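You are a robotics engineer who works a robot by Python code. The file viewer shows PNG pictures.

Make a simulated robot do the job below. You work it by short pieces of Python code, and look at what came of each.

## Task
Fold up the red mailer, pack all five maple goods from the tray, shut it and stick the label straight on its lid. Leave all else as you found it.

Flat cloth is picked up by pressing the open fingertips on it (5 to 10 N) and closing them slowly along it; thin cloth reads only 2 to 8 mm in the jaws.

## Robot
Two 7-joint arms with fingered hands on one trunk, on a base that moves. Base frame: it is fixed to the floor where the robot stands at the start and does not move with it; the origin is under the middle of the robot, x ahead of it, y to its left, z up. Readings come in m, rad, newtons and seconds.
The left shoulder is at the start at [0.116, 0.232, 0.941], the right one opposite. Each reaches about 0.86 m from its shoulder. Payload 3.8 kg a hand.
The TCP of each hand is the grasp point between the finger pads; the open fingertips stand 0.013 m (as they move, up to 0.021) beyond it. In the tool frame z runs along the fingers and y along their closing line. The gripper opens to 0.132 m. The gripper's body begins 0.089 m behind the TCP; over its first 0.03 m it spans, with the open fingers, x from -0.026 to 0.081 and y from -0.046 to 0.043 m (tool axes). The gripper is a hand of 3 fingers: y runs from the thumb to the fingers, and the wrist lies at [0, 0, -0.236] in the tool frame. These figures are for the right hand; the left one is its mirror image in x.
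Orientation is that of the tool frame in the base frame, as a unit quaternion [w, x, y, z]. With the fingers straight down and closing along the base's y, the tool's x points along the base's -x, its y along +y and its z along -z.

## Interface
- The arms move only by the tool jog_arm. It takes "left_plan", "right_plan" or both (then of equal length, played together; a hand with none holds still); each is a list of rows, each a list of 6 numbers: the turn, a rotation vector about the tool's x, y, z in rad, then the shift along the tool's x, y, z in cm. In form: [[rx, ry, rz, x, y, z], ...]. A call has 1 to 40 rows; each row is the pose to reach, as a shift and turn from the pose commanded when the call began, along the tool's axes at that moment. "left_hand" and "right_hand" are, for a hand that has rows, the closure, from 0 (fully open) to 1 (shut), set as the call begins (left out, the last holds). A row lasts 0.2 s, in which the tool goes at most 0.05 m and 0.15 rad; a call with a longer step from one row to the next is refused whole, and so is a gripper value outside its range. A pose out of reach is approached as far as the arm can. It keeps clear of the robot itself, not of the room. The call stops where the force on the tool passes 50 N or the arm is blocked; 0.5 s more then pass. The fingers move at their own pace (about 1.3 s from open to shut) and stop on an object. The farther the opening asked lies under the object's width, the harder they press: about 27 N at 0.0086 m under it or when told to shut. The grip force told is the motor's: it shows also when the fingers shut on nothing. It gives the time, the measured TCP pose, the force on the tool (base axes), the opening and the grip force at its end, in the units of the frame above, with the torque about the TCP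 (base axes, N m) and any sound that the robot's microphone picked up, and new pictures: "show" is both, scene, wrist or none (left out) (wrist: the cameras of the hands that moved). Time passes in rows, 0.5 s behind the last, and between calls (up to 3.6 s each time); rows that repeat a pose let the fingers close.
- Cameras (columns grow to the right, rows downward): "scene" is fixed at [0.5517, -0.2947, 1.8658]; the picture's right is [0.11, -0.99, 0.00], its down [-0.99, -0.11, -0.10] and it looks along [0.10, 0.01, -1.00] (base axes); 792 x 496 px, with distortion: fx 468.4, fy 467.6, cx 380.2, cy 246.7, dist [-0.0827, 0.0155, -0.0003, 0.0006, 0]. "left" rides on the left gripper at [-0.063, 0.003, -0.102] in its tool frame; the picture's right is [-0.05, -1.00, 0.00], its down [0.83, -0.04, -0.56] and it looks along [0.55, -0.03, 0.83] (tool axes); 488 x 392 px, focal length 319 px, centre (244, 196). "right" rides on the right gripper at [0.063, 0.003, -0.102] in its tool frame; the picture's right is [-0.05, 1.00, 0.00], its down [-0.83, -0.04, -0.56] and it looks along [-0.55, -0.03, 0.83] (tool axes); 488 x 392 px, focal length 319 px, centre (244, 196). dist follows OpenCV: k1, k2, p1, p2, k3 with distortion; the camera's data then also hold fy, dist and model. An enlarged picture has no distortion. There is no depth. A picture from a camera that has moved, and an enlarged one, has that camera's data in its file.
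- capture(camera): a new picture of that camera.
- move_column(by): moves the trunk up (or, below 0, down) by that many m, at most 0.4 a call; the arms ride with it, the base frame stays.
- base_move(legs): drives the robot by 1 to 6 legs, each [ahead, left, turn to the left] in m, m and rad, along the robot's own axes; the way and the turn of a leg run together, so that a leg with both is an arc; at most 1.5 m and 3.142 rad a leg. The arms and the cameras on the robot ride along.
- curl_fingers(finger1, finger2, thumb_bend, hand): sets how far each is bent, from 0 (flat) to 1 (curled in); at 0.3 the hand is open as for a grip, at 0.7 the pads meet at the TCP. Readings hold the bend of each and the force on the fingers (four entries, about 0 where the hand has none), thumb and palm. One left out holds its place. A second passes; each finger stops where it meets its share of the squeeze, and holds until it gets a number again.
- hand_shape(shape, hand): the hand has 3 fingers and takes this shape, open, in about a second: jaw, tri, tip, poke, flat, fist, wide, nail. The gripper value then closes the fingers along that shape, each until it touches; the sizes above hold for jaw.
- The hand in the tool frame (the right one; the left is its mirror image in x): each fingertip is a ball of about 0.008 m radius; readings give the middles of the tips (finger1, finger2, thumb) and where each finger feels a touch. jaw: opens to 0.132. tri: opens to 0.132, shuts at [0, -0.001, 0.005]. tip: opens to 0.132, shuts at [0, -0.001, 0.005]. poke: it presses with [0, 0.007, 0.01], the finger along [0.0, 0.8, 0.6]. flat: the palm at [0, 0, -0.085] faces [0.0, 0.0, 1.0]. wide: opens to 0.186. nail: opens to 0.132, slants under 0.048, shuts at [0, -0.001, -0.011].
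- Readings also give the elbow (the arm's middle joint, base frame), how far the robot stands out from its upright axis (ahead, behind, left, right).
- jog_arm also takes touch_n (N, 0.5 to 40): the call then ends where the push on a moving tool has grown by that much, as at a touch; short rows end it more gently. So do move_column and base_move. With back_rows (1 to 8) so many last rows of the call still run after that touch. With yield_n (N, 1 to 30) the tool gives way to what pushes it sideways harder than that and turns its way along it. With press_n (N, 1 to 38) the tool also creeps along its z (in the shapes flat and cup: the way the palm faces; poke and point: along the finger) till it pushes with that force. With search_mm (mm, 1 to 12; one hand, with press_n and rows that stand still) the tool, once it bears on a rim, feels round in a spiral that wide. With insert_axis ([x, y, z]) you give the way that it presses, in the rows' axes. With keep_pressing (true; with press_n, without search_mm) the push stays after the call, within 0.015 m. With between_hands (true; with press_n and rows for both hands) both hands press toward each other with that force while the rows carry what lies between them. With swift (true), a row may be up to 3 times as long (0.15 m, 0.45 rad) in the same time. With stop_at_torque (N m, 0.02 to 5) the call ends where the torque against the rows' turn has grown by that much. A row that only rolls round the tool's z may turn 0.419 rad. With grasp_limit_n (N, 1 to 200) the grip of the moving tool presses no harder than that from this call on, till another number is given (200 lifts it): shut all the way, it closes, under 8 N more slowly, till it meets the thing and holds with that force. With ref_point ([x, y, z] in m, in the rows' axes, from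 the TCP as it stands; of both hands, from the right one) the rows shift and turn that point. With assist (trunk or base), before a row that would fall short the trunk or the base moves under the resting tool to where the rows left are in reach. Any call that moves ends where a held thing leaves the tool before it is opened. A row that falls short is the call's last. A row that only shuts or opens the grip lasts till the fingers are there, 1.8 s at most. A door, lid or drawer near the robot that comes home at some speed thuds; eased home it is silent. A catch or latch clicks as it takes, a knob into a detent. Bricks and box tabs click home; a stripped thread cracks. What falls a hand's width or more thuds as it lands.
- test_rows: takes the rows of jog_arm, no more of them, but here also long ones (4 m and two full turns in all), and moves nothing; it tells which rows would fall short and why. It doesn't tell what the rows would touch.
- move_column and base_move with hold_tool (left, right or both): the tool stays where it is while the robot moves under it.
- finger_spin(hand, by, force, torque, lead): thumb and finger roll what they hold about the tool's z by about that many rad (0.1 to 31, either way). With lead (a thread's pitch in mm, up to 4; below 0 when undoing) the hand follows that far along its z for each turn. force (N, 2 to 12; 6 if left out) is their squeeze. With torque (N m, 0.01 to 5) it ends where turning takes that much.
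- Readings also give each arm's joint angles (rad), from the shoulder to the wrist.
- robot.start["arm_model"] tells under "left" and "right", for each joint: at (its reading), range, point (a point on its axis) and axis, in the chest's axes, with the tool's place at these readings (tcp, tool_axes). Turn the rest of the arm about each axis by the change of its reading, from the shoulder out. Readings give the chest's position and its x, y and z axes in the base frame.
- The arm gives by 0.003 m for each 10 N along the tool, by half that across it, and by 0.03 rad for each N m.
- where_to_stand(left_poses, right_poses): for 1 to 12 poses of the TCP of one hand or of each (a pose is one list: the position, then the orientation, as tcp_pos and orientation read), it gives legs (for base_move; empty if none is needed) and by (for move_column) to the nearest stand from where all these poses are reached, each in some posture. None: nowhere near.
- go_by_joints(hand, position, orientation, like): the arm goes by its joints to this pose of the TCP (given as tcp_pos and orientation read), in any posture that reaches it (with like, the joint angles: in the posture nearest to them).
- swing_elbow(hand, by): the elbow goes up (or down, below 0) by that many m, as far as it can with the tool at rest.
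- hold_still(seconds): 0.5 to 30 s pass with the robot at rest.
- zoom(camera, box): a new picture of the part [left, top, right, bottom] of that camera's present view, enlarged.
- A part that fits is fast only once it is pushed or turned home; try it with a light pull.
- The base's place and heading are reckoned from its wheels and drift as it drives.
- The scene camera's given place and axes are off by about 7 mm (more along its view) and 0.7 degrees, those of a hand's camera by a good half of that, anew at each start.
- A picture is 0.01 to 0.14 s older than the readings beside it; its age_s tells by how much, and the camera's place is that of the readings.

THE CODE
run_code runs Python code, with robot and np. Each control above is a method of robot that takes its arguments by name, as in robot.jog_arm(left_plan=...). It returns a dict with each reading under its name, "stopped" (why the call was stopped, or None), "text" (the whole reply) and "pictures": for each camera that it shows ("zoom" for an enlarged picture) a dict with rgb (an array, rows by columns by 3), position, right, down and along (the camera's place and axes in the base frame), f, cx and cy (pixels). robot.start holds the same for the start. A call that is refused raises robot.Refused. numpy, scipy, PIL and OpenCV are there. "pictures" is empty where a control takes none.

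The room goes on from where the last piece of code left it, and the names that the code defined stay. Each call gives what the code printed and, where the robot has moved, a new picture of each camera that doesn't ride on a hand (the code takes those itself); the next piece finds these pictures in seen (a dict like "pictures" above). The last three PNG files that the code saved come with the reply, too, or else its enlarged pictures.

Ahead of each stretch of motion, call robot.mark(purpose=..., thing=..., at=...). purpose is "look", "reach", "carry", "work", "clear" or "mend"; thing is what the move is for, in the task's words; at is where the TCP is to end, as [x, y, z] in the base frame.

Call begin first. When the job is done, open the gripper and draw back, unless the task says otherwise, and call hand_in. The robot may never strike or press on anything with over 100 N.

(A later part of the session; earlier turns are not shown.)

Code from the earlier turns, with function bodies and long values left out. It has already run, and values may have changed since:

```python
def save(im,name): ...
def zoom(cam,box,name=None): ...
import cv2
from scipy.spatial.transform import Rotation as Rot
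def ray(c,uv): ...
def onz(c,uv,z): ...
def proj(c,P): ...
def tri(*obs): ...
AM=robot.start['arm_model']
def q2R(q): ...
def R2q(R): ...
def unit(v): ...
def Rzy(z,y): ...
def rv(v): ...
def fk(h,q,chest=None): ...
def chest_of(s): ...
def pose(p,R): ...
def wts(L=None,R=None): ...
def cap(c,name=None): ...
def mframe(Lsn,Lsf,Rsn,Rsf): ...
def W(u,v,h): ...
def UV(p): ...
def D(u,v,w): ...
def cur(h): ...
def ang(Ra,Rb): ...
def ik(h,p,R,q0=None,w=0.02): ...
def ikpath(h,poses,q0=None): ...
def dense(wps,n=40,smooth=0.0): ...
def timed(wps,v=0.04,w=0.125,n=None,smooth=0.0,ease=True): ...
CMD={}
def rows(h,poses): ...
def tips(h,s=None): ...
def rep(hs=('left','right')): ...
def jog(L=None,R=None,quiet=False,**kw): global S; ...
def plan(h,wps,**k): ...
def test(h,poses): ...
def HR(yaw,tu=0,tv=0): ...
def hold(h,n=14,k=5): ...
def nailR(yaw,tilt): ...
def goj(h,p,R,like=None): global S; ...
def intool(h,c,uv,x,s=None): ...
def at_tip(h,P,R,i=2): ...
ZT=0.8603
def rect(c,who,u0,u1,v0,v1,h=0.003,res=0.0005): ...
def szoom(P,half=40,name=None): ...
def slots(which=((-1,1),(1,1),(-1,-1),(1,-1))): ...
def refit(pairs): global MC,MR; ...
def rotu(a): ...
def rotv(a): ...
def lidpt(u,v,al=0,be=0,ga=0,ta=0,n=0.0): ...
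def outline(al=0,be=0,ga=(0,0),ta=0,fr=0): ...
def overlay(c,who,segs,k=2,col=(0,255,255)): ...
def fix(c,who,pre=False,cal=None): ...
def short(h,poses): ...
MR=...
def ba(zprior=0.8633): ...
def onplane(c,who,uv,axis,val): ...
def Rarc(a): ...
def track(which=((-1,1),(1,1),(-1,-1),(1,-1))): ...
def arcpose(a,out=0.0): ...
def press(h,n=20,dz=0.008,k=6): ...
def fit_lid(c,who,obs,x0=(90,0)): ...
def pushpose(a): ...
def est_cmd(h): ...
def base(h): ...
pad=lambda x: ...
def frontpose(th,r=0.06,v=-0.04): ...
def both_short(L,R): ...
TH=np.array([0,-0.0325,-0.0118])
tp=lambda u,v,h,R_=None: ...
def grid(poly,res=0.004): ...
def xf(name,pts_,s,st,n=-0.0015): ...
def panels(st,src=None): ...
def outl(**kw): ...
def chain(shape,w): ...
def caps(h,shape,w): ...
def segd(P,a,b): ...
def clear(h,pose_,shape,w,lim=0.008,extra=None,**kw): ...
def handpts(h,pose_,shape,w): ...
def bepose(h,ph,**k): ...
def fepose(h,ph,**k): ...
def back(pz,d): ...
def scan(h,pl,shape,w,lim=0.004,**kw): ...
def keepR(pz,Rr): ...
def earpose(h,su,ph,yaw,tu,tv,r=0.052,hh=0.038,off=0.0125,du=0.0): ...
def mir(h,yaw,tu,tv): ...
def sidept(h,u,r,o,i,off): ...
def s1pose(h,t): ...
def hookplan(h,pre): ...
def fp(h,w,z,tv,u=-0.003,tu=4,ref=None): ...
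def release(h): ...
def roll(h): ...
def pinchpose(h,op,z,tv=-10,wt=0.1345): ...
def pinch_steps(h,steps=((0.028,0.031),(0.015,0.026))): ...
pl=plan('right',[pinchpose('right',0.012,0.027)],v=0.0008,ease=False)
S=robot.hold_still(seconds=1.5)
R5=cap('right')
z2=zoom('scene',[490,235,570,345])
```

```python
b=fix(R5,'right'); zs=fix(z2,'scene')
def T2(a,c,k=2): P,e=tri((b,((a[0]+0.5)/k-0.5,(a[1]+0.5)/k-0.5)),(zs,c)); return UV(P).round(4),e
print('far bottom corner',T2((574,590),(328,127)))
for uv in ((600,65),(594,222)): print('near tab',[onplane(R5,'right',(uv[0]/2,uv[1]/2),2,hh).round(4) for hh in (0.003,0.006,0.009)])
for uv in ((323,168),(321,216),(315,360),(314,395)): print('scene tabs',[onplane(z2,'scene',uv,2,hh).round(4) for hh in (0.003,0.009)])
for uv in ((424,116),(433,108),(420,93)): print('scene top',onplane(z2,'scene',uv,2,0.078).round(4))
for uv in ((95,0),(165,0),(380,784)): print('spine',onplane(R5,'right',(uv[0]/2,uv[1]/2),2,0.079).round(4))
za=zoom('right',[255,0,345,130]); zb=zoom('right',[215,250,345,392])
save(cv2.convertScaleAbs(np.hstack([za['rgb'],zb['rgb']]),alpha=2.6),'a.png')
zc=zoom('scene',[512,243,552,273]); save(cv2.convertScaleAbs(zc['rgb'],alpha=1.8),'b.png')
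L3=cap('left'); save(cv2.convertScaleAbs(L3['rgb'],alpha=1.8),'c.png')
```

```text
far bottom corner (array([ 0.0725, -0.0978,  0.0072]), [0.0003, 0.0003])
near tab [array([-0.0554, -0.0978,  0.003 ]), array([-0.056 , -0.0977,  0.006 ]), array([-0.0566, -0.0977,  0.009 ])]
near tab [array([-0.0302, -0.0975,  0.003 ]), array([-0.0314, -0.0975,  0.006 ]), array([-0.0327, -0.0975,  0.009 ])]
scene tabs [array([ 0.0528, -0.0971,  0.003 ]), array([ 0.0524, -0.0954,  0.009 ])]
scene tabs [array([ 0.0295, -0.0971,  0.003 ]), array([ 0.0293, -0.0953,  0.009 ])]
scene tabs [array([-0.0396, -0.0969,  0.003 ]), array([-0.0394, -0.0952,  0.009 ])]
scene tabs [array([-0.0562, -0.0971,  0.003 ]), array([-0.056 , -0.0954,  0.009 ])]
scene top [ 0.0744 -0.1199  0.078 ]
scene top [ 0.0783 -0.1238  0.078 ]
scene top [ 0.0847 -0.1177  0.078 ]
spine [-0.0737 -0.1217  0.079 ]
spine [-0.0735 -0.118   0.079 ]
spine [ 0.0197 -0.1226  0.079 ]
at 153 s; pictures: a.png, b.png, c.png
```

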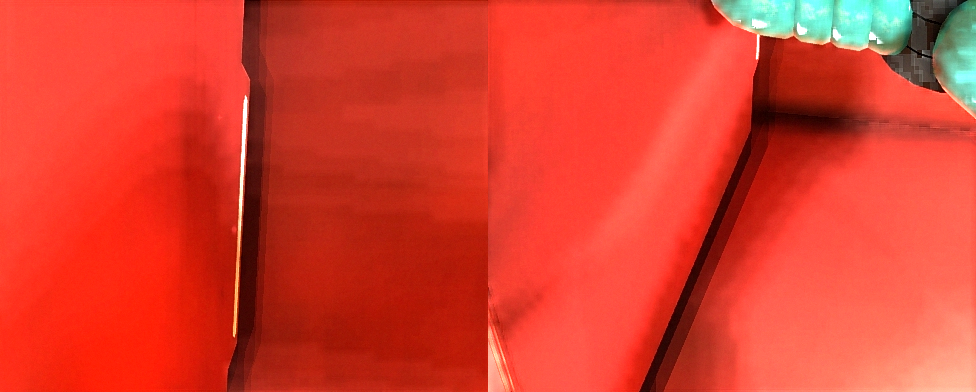

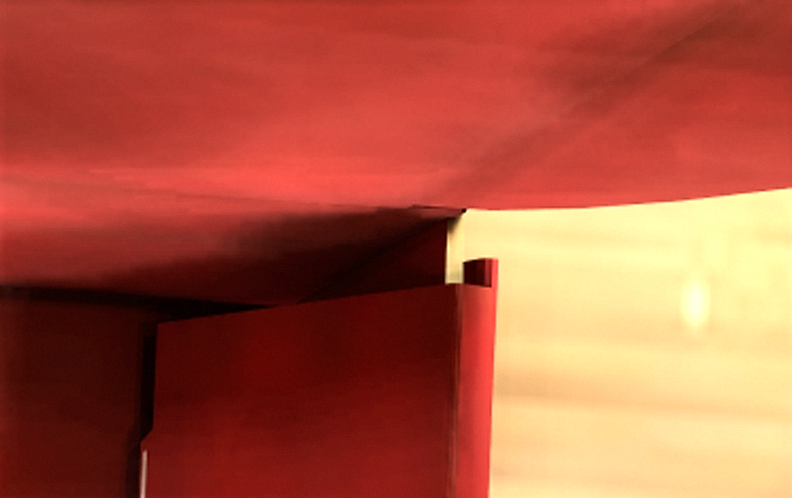

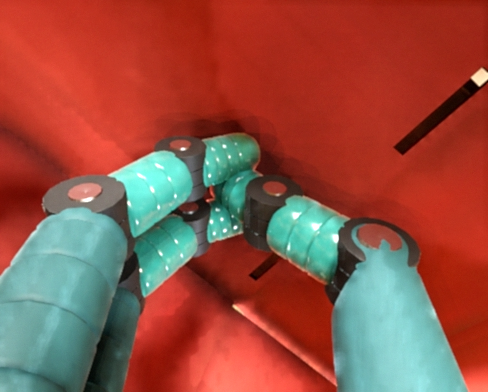

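```python
p,R=base('right'); R2_=mir('right',0,4,-16); th=p+R@np.array([0,-0.019,-0.0115])+D(0,-0.002,-0.009)
pl=plan('right',[(th-R2_@np.array([0,-0.019,-0.0115]),R2_)],v=0.002,w=0.02,ease=False); print(len(pl))
jog(R=pl+[pl[-1]]*3)
R5=cap('right'); z2=zoom('scene',[490,235,570,345])
save(cv2.convertScaleAbs(cv2.resize(R5['rgb'],None,fx=2,fy=2),alpha=2.0),'a.png'); save(cv2.convertScaleAbs(z2['rgb'],alpha=1.7),'b.png')
```

```text
7
t 154.6 stopped None
  > left_mean force: [1.19, -0.38, 21.69]
  > left_touch: [-, [0.0121, -0.0049, 0.0042], -]
  > right_mean force: [-1.59, 0.2, 21.49]
  > right_touch: [[0.0162, 0.0107, -0.0064], [-0.0073, 0.01, -0.0074], [-0.0003, -0.014, -0.0149]]
  > right joints allow a turn about the tool's z of: [3.491, -2.618]
right uvh [-0.0029 -0.1165  0.0208] F [-1.2635  0.8565 21.7   ] T [0.4, 0.01, -0.06] w 0.0232 gf 27.2 ff [14.2, 15.2, 0.1, 0.1, 28.3, 0.0] q [1.372, 0.634, -1.215, 1.682, 1.204, -1.784, -0.339]
    tips [[-0.0163, -0.0963, 0.0283], [0.009, -0.0968, 0.031], [-0.0037, -0.1325, 0.0393]]
at 155 s; pictures: scene, a.png, b.png
```

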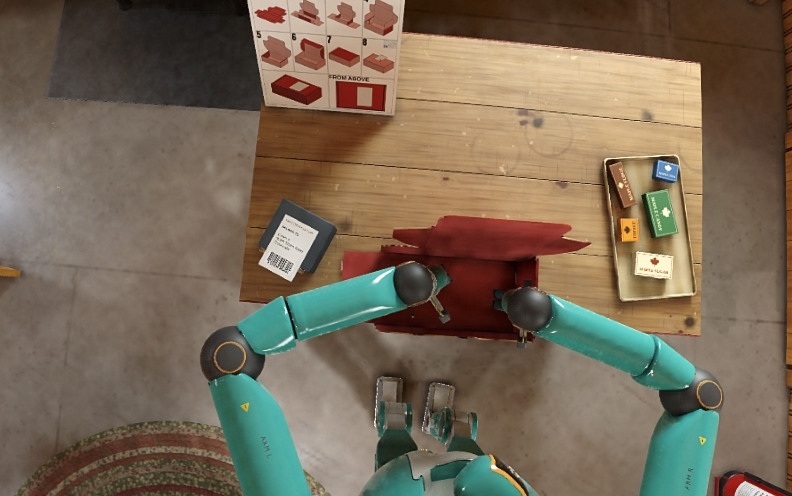

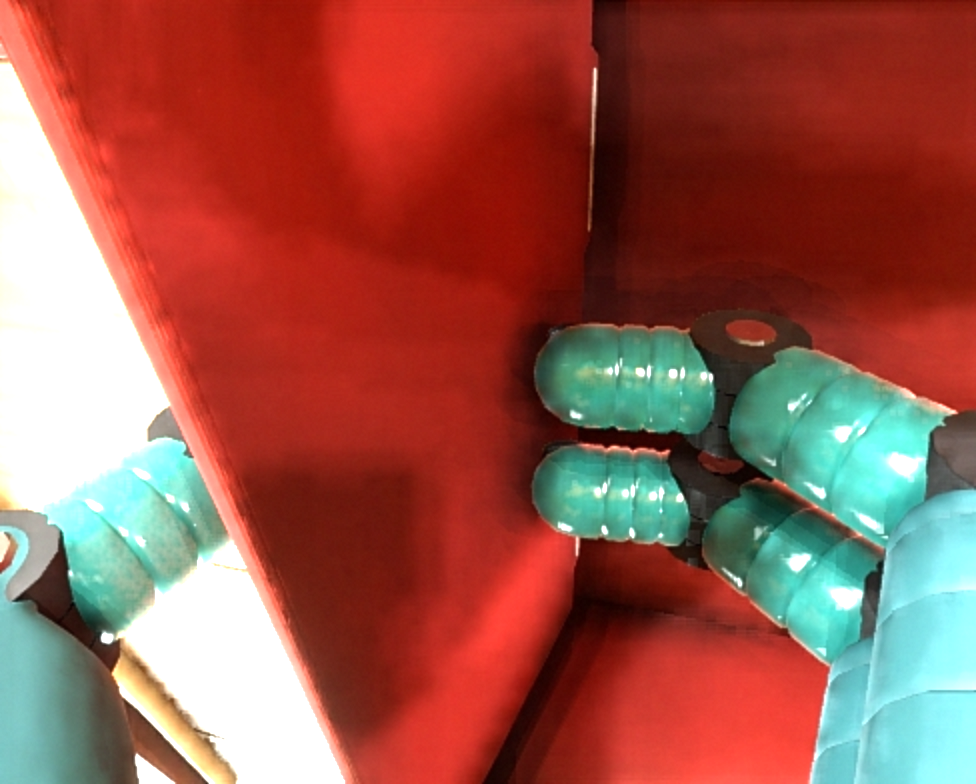

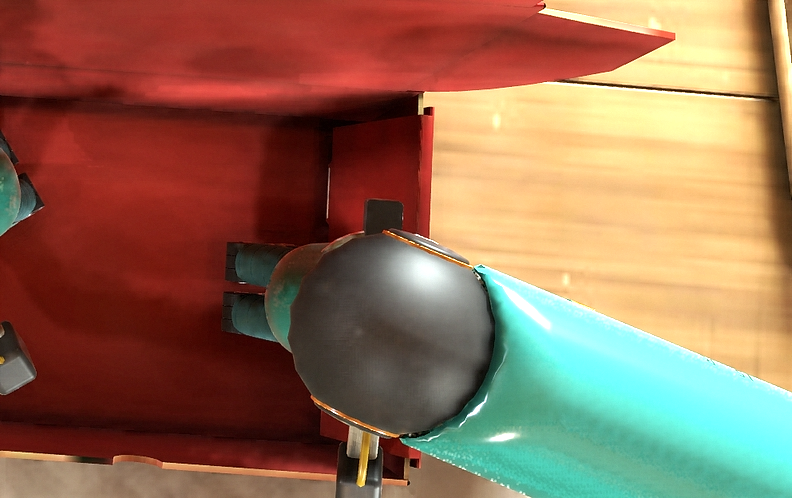

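```python
zd=zoom('scene',[512,243,552,273]); ze=zoom('scene',[505,318,545,348])
def big(z,box,k=3,al=1.8): 
    x0,y0,x1,y1=box; return cv2.convertScaleAbs(cv2.resize(z['rgb'][y0:y1,x0:x1],None,fx=k,fy=k,interpolation=cv2.INTER_CUBIC),alpha=al)
save(np.hstack([big(zc,(400,180,540,340)),big(zd,(400,180,540,340))]),'a.png'); save(cv2.convertScaleAbs(ze['rgb'],alpha=1.8),'b.png')
print(zd['f']); save(cv2.convertScaleAbs(zoom('right',[0,0,110,90])['rgb'],alpha=1.3),'c.png')
for z in (zc,zd): print('tab',onplane(z,'scene',(int(np.argmax(z['rgb'][480,100:260,1]))+100,480),2,0.005))
```

```text
6641.1
tab [ 0.0487 -0.0968  0.005 ]
tab [ 0.0488 -0.0995  0.005 ]
at 155 s; pictures: a.png, b.png, c.png
```

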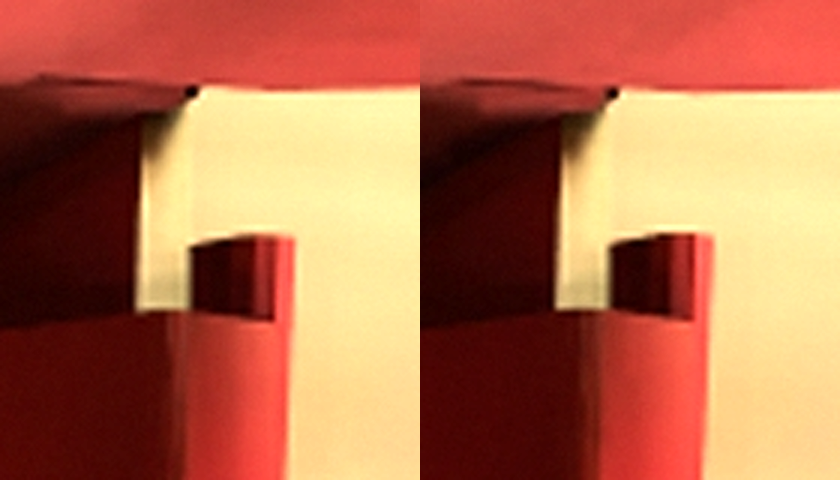

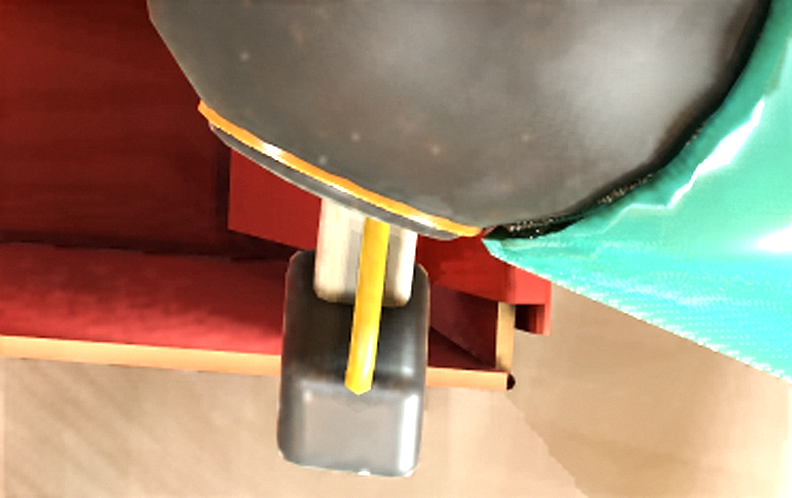

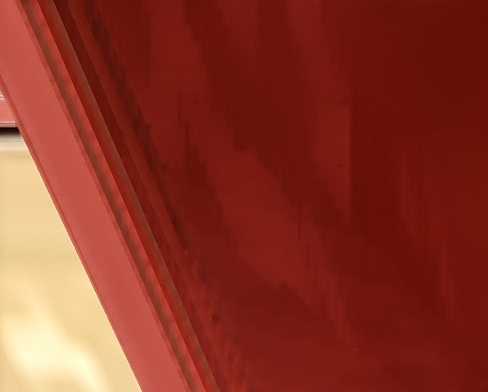

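```python
zt=zoom('right',[0,0,110,90]); c=fix(zt,'right'); cam=UV(c['position']); print('cam',cam)
row=zt['rgb'][300].astype(int); print([(x,row[x].tolist()) for x in range(90,230,4)])
for x in (96,104,146,160,172,186,200):
    o,d=ray(c,(x,300)); d=MR.T@d; print(x,'deg from vertical',np.degrees(np.arctan2(-d[1],-d[2])).round(2), onplane(zt,'right',(x,300),2,0.077))
zb=zoom('right',[250,0,340,130]); 
for uv in ((595,68),(590,231)): print('near tab',[onplane(R5,'right',(uv[0]/2,uv[1]/2),2,hh).round(4) for hh in (0.003,0.007,0.011)])
print('corner',[onplane(R5,'right',(573/2,604/2),2,hh).round(4) for hh in (0.003,0.007,0.011)],[onplane(zd,'scene',(int(np.argmax(zd['rgb'][400,100:260,0]>45))+100,322),2,hh).round(4) for hh in (0.003,0.007,0.011)])
save(cv2.convertScaleAbs(zd['rgb'],alpha=1.8),'a.png'); save(cv2.convertScaleAbs(zoom('right',[240,255,330,345])['rgb'],alpha=2.2),'b.png')
```

```text
cam [-0.0761 -0.0872  0.1065]
[(90, [205, 176, 131]), (94, [205, 177, 132]), (98, [223, 182, 144]), (102, [152, 66, 56]), (106, [161, 75, 65]), (110, [161, 74, 65]), (114, [159, 69, 59]), (118, [158, 67, 58]), (122, [158, 67, 56]), (126, [159, 67, 57]), (130, [158, 66, 57]), (134, [158, 67, 57]), (138, [160, 69, 59]), (142, [160, 70, 57]), (146, [145, 54, 42]), (150, [148, 64, 52]), (154, [114, 45, 31]), (158, [120, 49, 36]), (162, [141, 48, 37]), (166, [137, 42, 30]), (170, [121, 32, 22]), (174, [120, 40, 28]), (178, [111, 44, 30]), (182, [102, 24, 16]), (186, [106, 27, 19]), (190, [107, 28, 21]), (194, [113, 32, 23]), (198, [112, 30, 21]), (202, [114, 29, 20]), (206, [102, 25, 19]), (210, [109, 30, 24]), (214, [104, 29, 22]), (218, [95, 23, 16]), (222, [100, 24, 17]), (226, [98, 23, 17])]
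96 deg from vertical 50.01 [-0.067  -0.1223  0.077 ]
104 deg from vertical 49.79 [-0.067 -0.122  0.077]
146 deg from vertical 48.64 [-0.067  -0.1206  0.077 ]
160 deg from vertical 48.24 [-0.067  -0.1202  0.077 ]
172 deg from vertical 47.91 [-0.067  -0.1198  0.077 ]
186 deg from vertical 47.51 [-0.0671 -0.1193  0.077 ]
200 deg from vertical 47.11 [-0.0671 -0.1189  0.077 ]
near tab [array([-0.0559, -0.1008,  0.003 ]), array([-0.0567, -0.1002,  0.007 ]), array([-0.0575, -0.0997,  0.011 ])]
near tab [array([-0.0306, -0.1006,  0.003 ]), array([-0.0323, -0.1001,  0.007 ]), array([-0.0341, -0.0995,  0.011 ])]
corner [array([ 0.0779, -0.1014,  0.003 ]), array([ 0.0719, -0.1008,  0.007 ]), array([ 0.066 , -0.1003,  0.011 ])] [array([ 0.0736, -0.1078,  0.003 ]), array([ 0.0732, -0.1066,  0.007 ]), array([ 0.0729, -0.1054,  0.011 ])]
at 155 s; pictures: a.png, b.png
```

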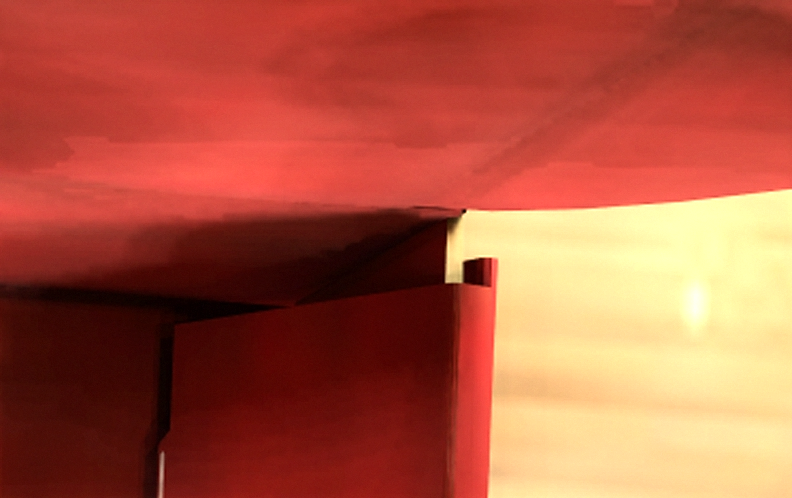

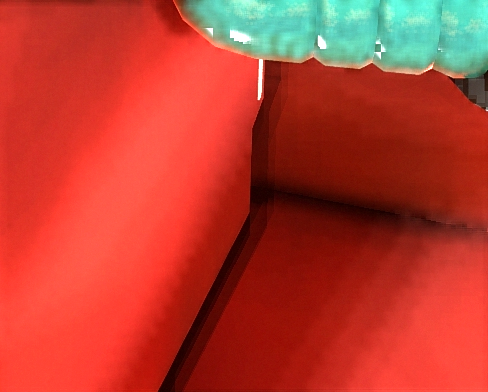

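```python
def tpz(h,w,z,tv,u=-0.003): return fp(h,w,z,tv,u=u,ref=TH)
robot.mark(purpose='mend',thing='red mailer (crease the right ridge flat)',at=list(map(float,tpz('right',0.114,0.087,12)[0])))
pl=plan('right',[fp('right',0.076,0.037,-10),fp('right',0.072,0.05,-4),tpz('right',0.134,0.072,12)],v=0.008,w=0.07,smooth=0.004)
jog(R=[pl[0]]+pl,right_hand=0.655)
R5=cap('right'); save(cv2.convertScaleAbs(overlay(R5,'right',outl(oR=90,iR=100,al=84)),alpha=1.4),'a.png')
z2=zoom('scene',[490,235,570,345]); save(cv2.convertScaleAbs(z2['rgb'],alpha=1.7),'b.png')
```

```text
t 157.3 stopped None
  > left_touch: [-, [0.0125, -0.0052, 0.0036], -]
  > right_touch: [-, -, [-0.0009, -0.0252, -0.0101]]
  > right joints allow a turn about the tool's z of: [3.665, -2.443]
right uvh [-0.0017 -0.1013  0.0661] F [-0.8168 -0.3644 -0.2   ] T [0.0, 0.02, 0.04] w 0.047 gf 0.1 ff [0.0, 0.0, 0.0, 0.0, 1.0, 0.1] q [1.23, 0.833, -0.941, 1.817, 1.393, -1.532, -0.468]
    tips [[-0.0149, -0.074, 0.0821], [0.0095, -0.0743, 0.0829], [-0.002, -0.1364, 0.0711]]
at 157 s; pictures: scene, a.png, b.png
```

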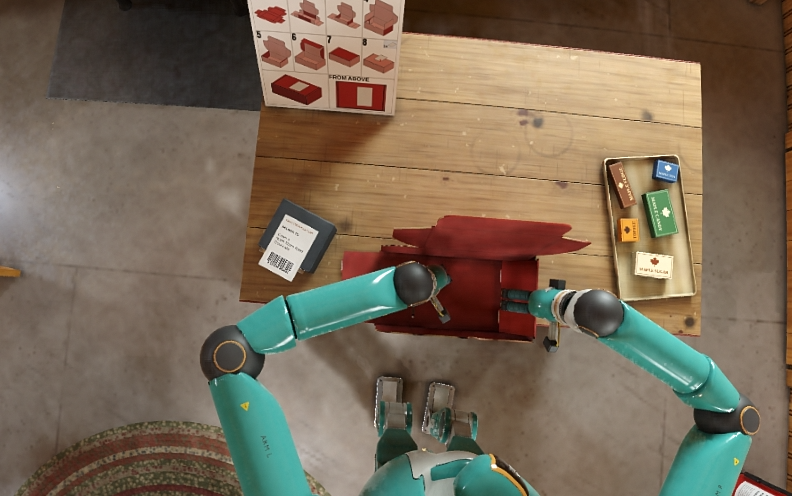

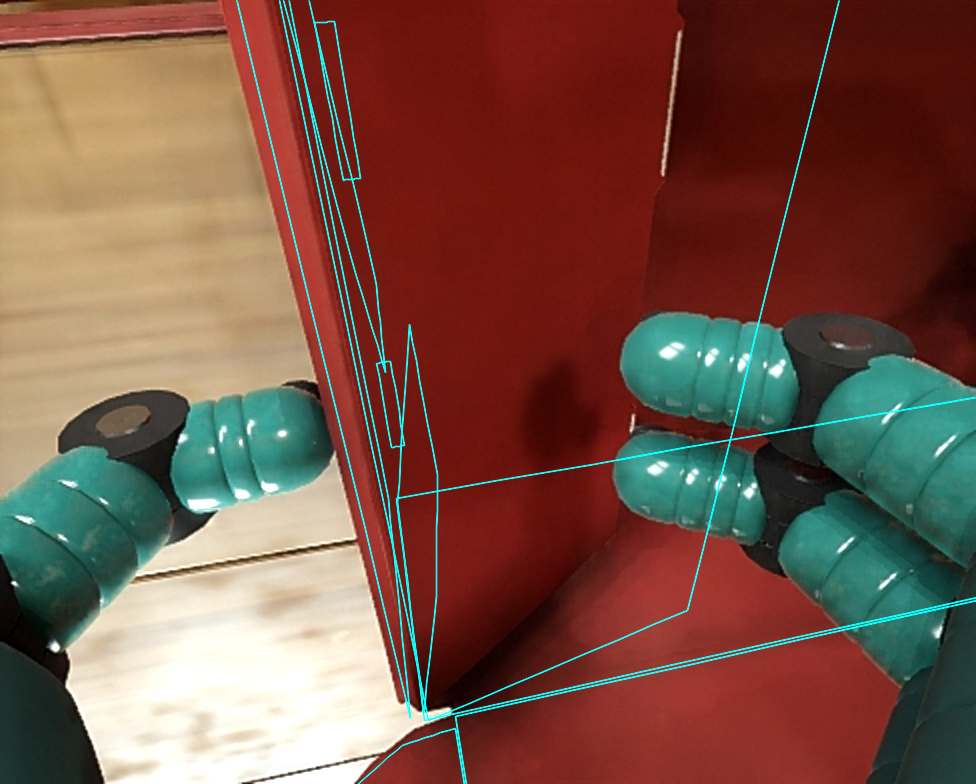

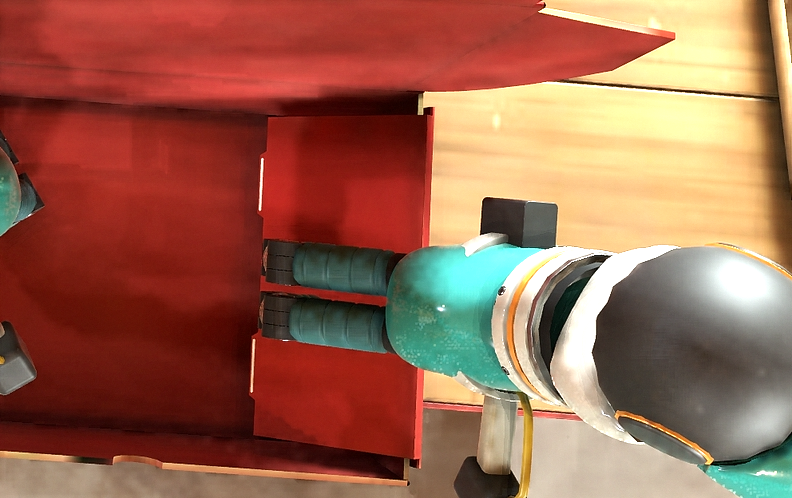

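```python
cs=cap('scene','s.png'); cr=cap('right','r.png'); cl=cap('left','l.png'); rep()
```

```text
t 157.3 stopped None
  > left_touch: [-, [0.0125, -0.0052, 0.0036], -]
  > right_touch: [-, -, [-0.0009, -0.0252, -0.0101]]
  > right joints allow a turn about the tool's z of: [3.665, -2.443]
left uvh [0.021  0.0789 0.0145] F [ 0.2909 -0.213  20.4   ] T [0.22, -0.14, -0.04] w 0.0001 gf 26.9 ff [0.0, 29.1, 0.0, 0.0, 0.0, 0.0] q [1.445, 0.906, -1.407, 1.752, -1.609, 1.086, -2.932]
    tips [[0.011, 0.0729, 0.012], [0.0293, 0.0885, 0.0124], [0.0211, 0.0795, 0.0153]]
right uvh [-0.0017 -0.1013  0.0661] F [-0.8168 -0.3644 -0.2   ] T [0.0, 0.02, 0.04] w 0.047 gf 0.1 ff [0.0, 0.0, 0.0, 0.0, 1.0, 0.1] q [1.23, 0.833, -0.941, 1.817, 1.393, -1.532, -0.468]
    tips [[-0.0149, -0.074, 0.0821], [0.0095, -0.0743, 0.0829], [-0.002, -0.1364, 0.0711]]
at 157 s; pictures: s.png, r.png, l.png
```

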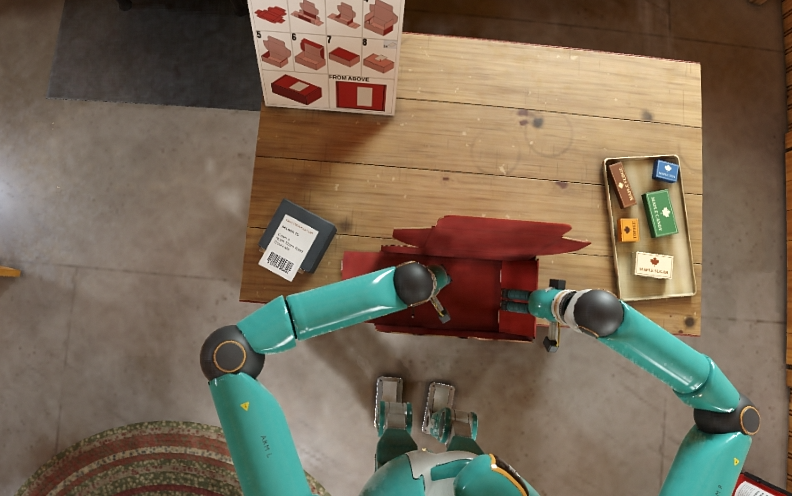

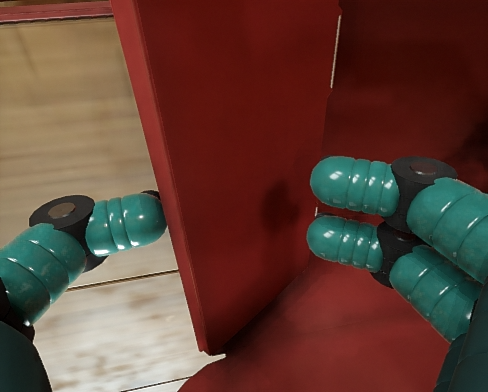

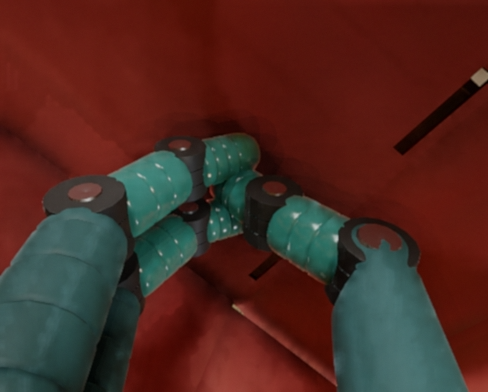

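```python
z1=zoom('scene',[455,235,595,350],'z1.png'); z2=zoom('right',[60,0,300,190],'z2.png'); z3=zoom('right',[130,240,320,392],'z3.png')
```

```text
at 157 s; pictures: z1.png, z2.png, z3.png
```

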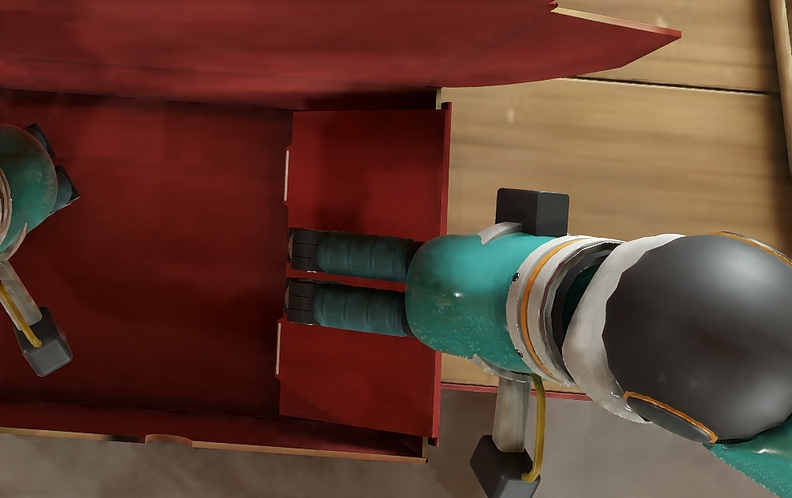

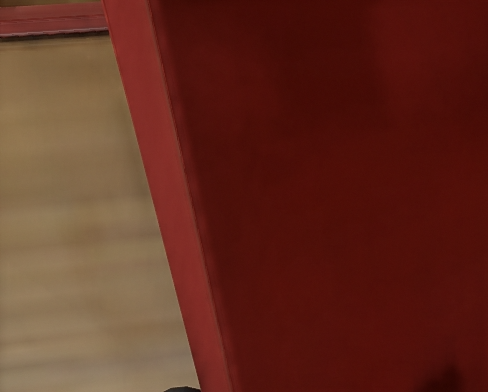

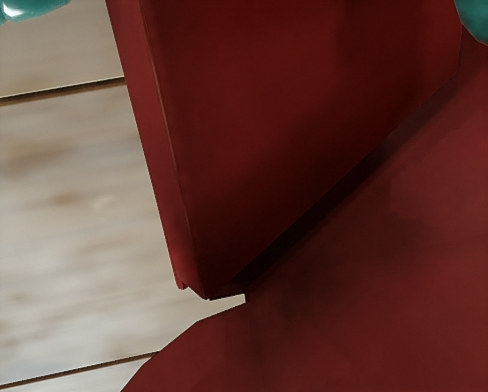

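```python
h='right'
p,R=cur(h); print('contact',UV(p+R@np.array([-0.0009,-0.0252,-0.0101])), S['right_fingertips'])
TH=np.array(S['right_fingertips'][2]); print(TH)
pl=plan(h,[tpz(h,0.1345,0.082,12),tpz(h,0.128,0.0905,12),tpz(h,0.122,0.092,12)],v=0.012)
for x in pl: print(UV(x[0]+x[1]@TH))
print(short(h,pl))
```

```text
contact [-0.0013 -0.128   0.0711] [[0.0123, 0.03, -0.0112], [-0.0121, 0.0297, -0.0104], [-0.0003, -0.0334, -0.0118]]
[-0.0003 -0.0334 -0.0118]
[-0.0028 -0.1347  0.0763]
[-0.003  -0.1325  0.0847]
[-0.003  -0.1264  0.0909]
[-0.003 -0.122  0.092]
False
at 157 s; pictures: scene
```

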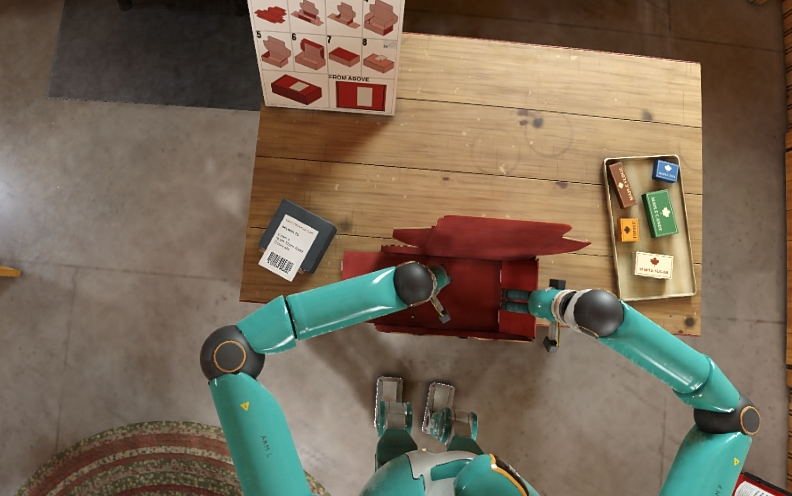

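```python
pl=plan(h,[tpz(h,0.134,0.080,12),tpz(h,0.129,0.0865,12),tpz(h,0.121,0.089,12)],v=0.012)
robot.mark(purpose='mend',thing='right side wall of the mailer (crease its ridge)',at=pl[-1][0].tolist())
jog(R=pl)
def touch(h):
    p,R=cur(h); return [None if t is None or len(t)==0 else UV(p+R@np.array(t)).round(4).tolist() for t in S[h+'_touch']]
print(S.get('right_touch'))
cr=cap('right','r.png'); z1=zoom('scene',[455,235,595,350],'z1.png')
```

```text
t 158.7 stopped None
  > left_touch: [-, [0.012, -0.005, 0.0044], -]
  > right_touch: [-, -, [0.002, -0.0321, -0.0013]]
  > right joints allow a turn about the tool's z of: [3.491, -2.443]
right uvh [-0.0027 -0.0923  0.0813] F [-1.0399 -9.9639 -0.2   ] T [-0.03, 0.02, -0.03] w 0.0471 gf 0.0 ff [0.1, 0.1, 0.0, 0.0, 9.2, 0.1] q [1.265, 0.815, -0.932, 1.817, 1.41, -1.566, -0.436]
    tips [[-0.0159, -0.0648, 0.0971], [0.0085, -0.0651, 0.0979], [-0.0036, -0.1299, 0.0854]]
[None, None, [0.002, -0.0321, -0.0013]]
at 159 s; pictures: scene, r.png, z1.png
```

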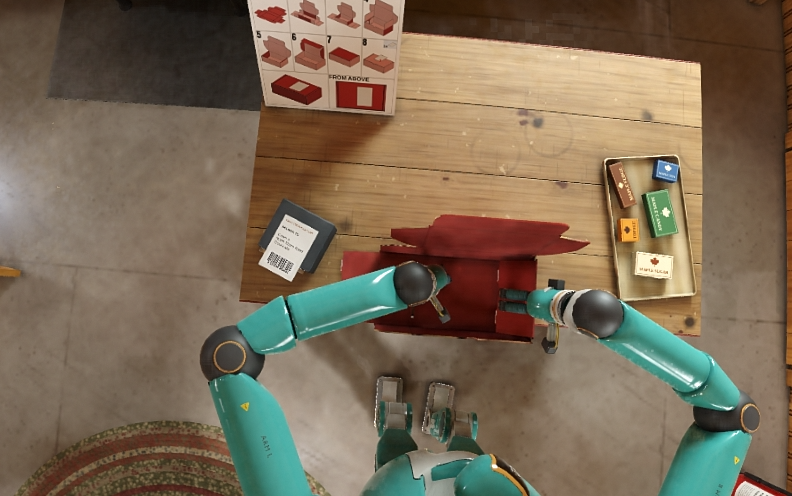

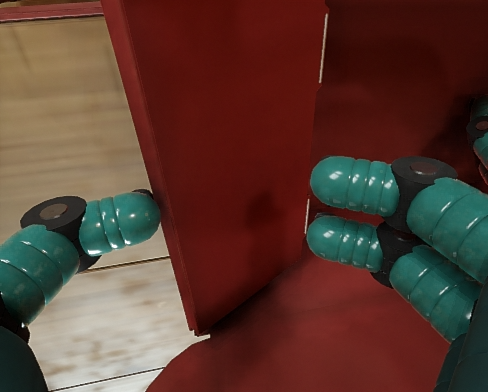

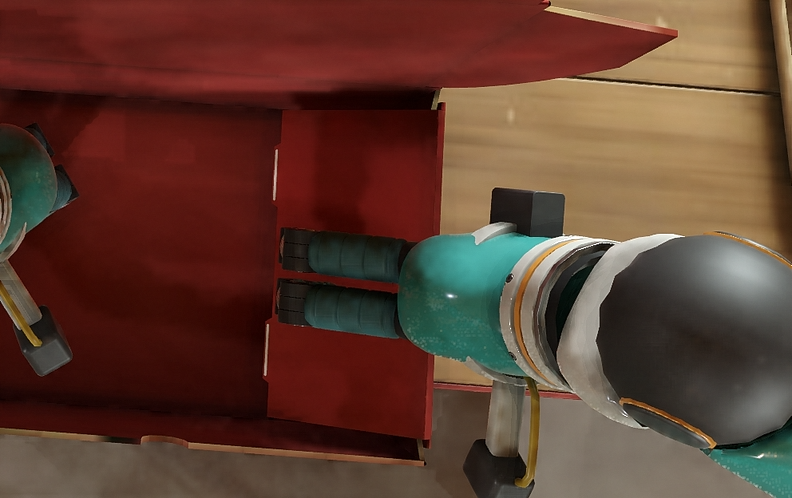

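```python
p,R=cur(h); pc,Rc=pl[-1]
print(UV(p),UV(pc),np.degrees(MR.T@Rot.from_matrix(R@Rc.T).as_rotvec()))
print(AM['right']['range']); print(S['right_fingertips']); print(S['text'][:1500]); print(CMD.keys())
```

```text
[-0.0027 -0.0923  0.0813] [-0.0027 -0.0859  0.0844] [-1.1561  0.1575 -0.13  ]
[[-1.15192, 2.96706], [-0.40143, 2.56563], [-2.56563, 2.56563], [0.03491, 2.51327], [-2.86234, 2.86234], [-2.00713, 2.00713], [-3.00197, 3.00197]]
[[0.0123, 0.03, -0.0112], [-0.0121, 0.0297, -0.0104], [0.0003, -0.0362, -0.0111]]
time_s: 158.7
left_tcp_pos: [0.5921, -0.4111, 0.8753]
left_orientation: [0.131, 0.942, 0.308, -0.011]
left_ft_force: [-0.2, 1.9, 20.6]
left_still pressing with: 20
left_torque: [0.23, -0.15, 0.04]
left_grip_width: 0.0001
left_grip_force: 27.4
left_shape: jaw
left_bend: [0.74, 0.76, 0.75]
left_finger forces: [0.0, 25.6, 0.0, 0.0, 0.0, 0.0]
left_fingertips: [[-0.0112, -0.0009, 0.0016], [0.0123, -0.0037, 0.0], [0.0003, -0.0003, -0.0009]]
left_touch: [-, [0.012, -0.005, 0.0044], -]
left_joint angles: [1.445, 0.908, -1.407, 1.751, -1.606, 1.089, -2.934]
left_elbow: [0.4389, -0.0993, 1.1702]
right_tcp_pos: [0.576, -0.5833, 0.9416]
right_orientation: [0.031, -0.021, 0.995, 0.095]
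right_ft_force: [-0.6, -10.0, -0.2]
right_torque: [-0.03, 0.02, -0.03]
right_grip_width: 0.0471
right_grip_force: 0.0
right_shape: nail
right_bend: [0.6, 0.6, 0.42]
right_finger forces: [0.1, 0.1, 0.0, 0.0, 9.2, 0.1]
right_fingertips: [[0.0123, 0.03, -0.0112], [-0.0121, 0.0297, -0.0104], [0.0003, -0.0362, -0.0111]]
right_touch: [-, -, [0.002, -0.0321, -0.0013]]
right_joint angles: [1.265, 0.815, -0.932, 1.817, 1.41, -1.566, -0.436]
right_elbow: [0.4227, -0.887, 1.1223]
right joints allow a turn about the tool's z of: [3.491, -2.443]
trunk travel left (down, up): [-0.477, 0.004]
robot x, y, heading: [0.1231, -0.4895, -0.011]
stands out: [0.507, 0.28, 0.468, 0.462]
chest position: [0.1091, -0.4928, 1.1809]
chest axes: [[0.9901, -0.0127, -0.14], [0.013, 0.9999, 0.001], [0.1399, -0.0028, 0.9902]]
dict_keys(['right'])
at 159 s; pictures: none, as the robot has not moved
```

```python
pl=plan(h,[tpz(h,0.1285,0.091,12),tpz(h,0.127,0.095,12),tpz(h,0.1235,0.095,12)],v=0.01)
jog(R=pl)
print(UV(cur(h)[0]),UV(pl[-1][0]))
cr=cap('right','r.png'); z1=zoom('scene',[455,235,595,350],'z1.png'); z2=zoom('right',[60,130,300,360],'z2.png')
```

```text
t 160.7 stopped None
  > left_touch: [-, [0.0112, -0.0056, 0.0034], -]
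  > right_touch: [-, -, [0.0054, -0.0255, -0.0011]]
  > right joints allow a turn about the tool's z of: [3.491, -2.443]
right uvh [-0.0041 -0.0948  0.0859] F [-0.0703 -8.4051 -2.    ] T [0.06, -0.04, 0.02] w 0.0473 gf 0.2 ff [0.0, 0.1, 0.1, 0.0, 8.0, 0.1] q [1.271, 0.822, -0.925, 1.819, 1.421, -1.573, -0.44]
    tips [[-0.0173, -0.0673, 0.1017], [0.0071, -0.0677, 0.1024], [-0.0046, -0.1267, 0.0895]]
[-0.0041 -0.0948  0.0859] [-0.0027 -0.0884  0.0904]
at 161 s; pictures: scene, r.png, z1.png, z2.png
```

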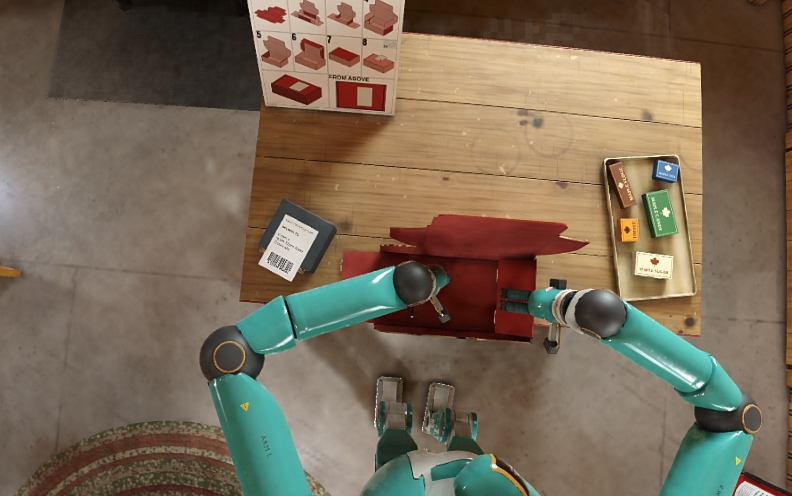

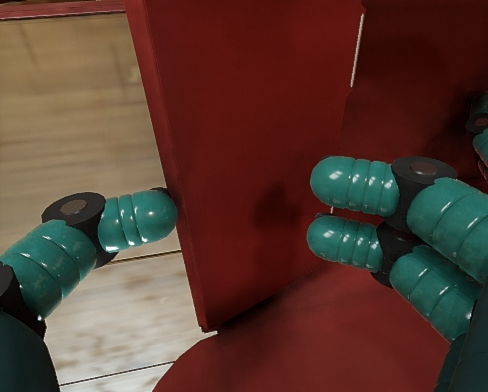

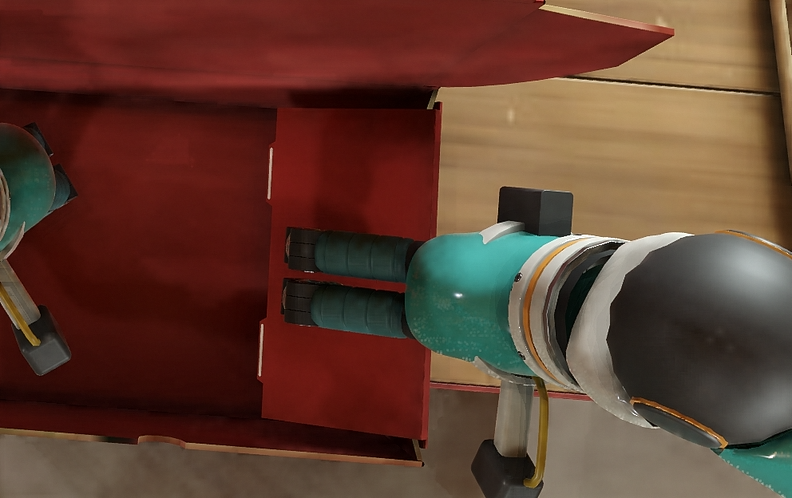

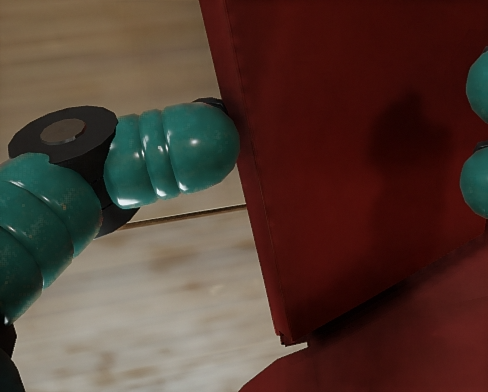

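```python
pl=plan(h,[tpz(h,0.1335,0.093,12),tpz(h,0.132,0.0975,12),tpz(h,0.123,0.0975,12)],v=0.012)
jog(R=pl)
print(UV(cur(h)[0]),UV(pl[-1][0]))
cr=cap('right','r.png'); z1=zoom('scene',[455,235,595,350],'z1.png'); z2=zoom('right',[60,130,300,360],'z2.png')
```

```text
t 162.0 stopped None
  > left_touch: [-, [0.0125, -0.0049, 0.0037], -]
  > right joints allow a turn about the tool's z of: [3.491, -2.443]
right uvh [-0.0038 -0.0887  0.0894] F [-1.0725  0.6479 -0.6   ] T [0.0, -0.01, 0.01] w 0.0433 gf 0.1 ff [0.0, 0.0, 0.0, 0.0, 0.1, 0.0] q [1.278, 0.815, -0.922, 1.82, 1.424, -1.576, -0.433]
    tips [[-0.017, -0.0614, 0.1054], [0.0074, -0.0617, 0.1061], [-0.0049, -0.1217, 0.0952]]
[-0.0038 -0.0887  0.0894] [-0.0027 -0.0879  0.0929]
at 162 s; pictures: scene, r.png, z1.png, z2.png
```

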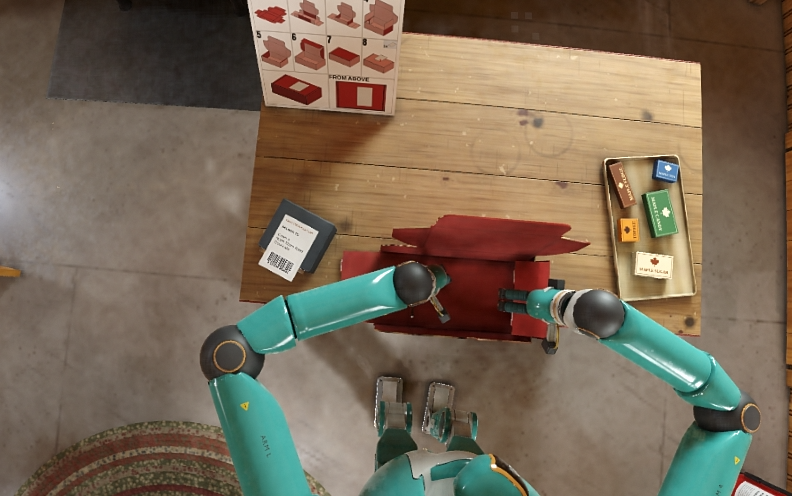

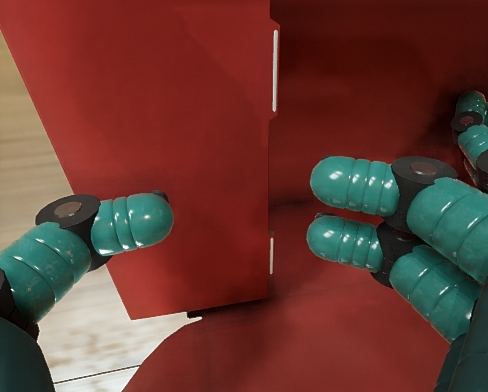

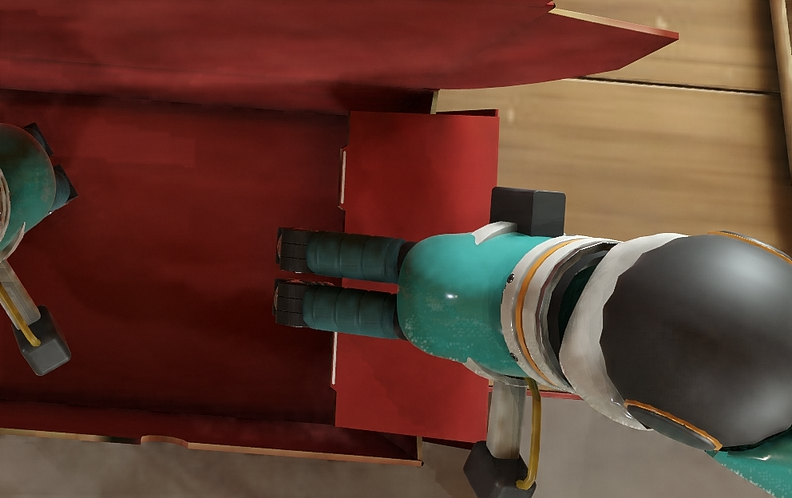

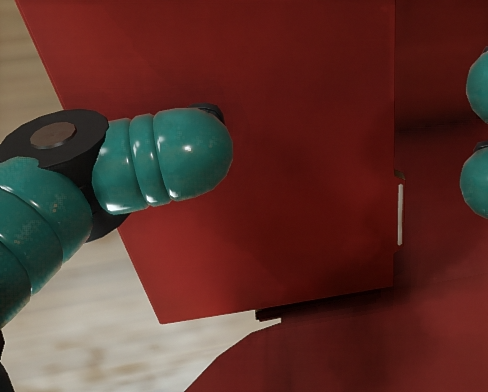

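```python
CMD.pop('right',None); TH=np.array([0,-0.0325,-0.0118])
zA=zoom('scene',[505,240,571,282],'z1.png'); zB=zoom('scene',[500,312,566,354],'z2.png'); zC=zoom('right',[110,270,230,366],'z3.png')
```

```text
at 162 s; pictures: z1.png, z2.png, z3.png
```

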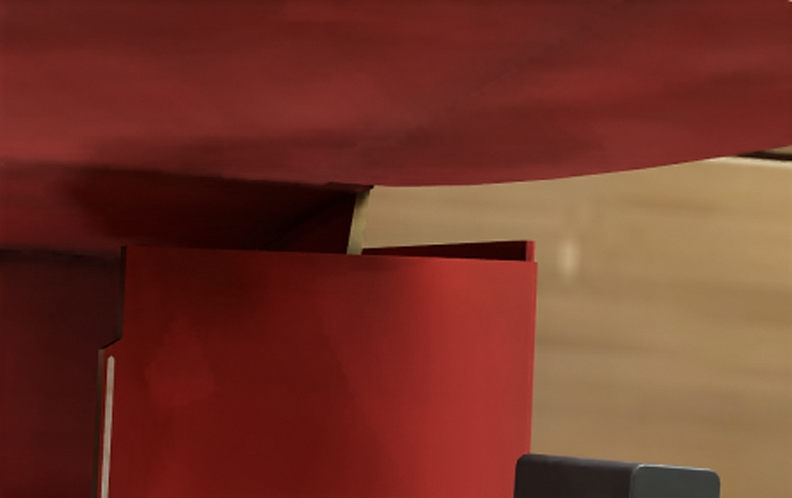

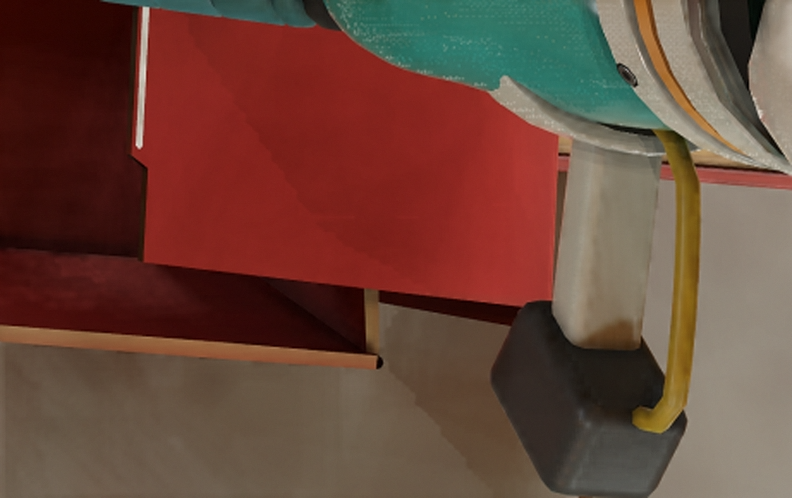

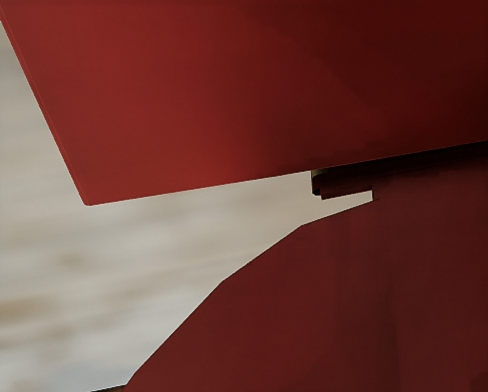

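```python
A_=fix(zA,'scene'); B_=fix(zB,'scene'); C_=fix(zC,'right'); Rr_=fix(cr,'right')
for nm,a in (('hinge far',[(A_,(537,262)),(C_,(88,205))]),('free far',[(A_,(124,246)),(Rr_,(267,298))]),('tab far end',[(A_,(112,356)),(Rr_,(271,274))])):
    try: print(nm,UV(tri(*[x for y in a for x in y])[0]))
    except Exception as e: print(e)
for nm,c,px,z in (('front top right',B_,(378,362),0.074),('front top left',B_,(0,334),0.074),('front ear',B_,(372,290),0.074),('ear back',A_,(355,255),0.074),('outer top',A_,(530,241),0.073),('free near',B_,(142,262),0.07)):
    print(nm,UV(onz(c,px,ZT+z)))
```

```text
too many values to unpack (expected 2)
too many values to unpack (expected 2)
too many values to unpack (expected 2)
front top right [-0.0904 -0.1176  0.074 ]
front top left [-0.0901 -0.0523  0.074 ]
front ear [-0.0783 -0.1161  0.074 ]
ear back [ 0.0728 -0.1173  0.074 ]
outer top [ 0.0774 -0.1477  0.073 ]
free near [-0.0765 -0.0774  0.07  ]
at 162 s; pictures: none, as the robot has not moved
```

```python
for nm,a in (('hinge far',[(A_,(537,262)),(C_,(88,205))]),('free far',[(A_,(124,246)),(Rr_,(267,298))]),('tab far end',[(A_,(112,356)),(Rr_,(271,274))])):
    P,e=tri(*a); print(nm,UV(P),e)
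zD=zoom('right',[215,200,335,320],'z1.png'); zE=zoom('right',[215,0,335,130],'z2.png'); cl=cap('left','l.png')
```

```text
hinge far [ 0.0735 -0.1474  0.0768] [0.0002, 0.0002]
free far [ 0.0712 -0.0759  0.0809] [0.0004, 0.0004]
tab far end [ 0.0521 -0.0741  0.0811] [0.0, 0.0]
at 162 s; pictures: z1.png, z2.png, l.png
```

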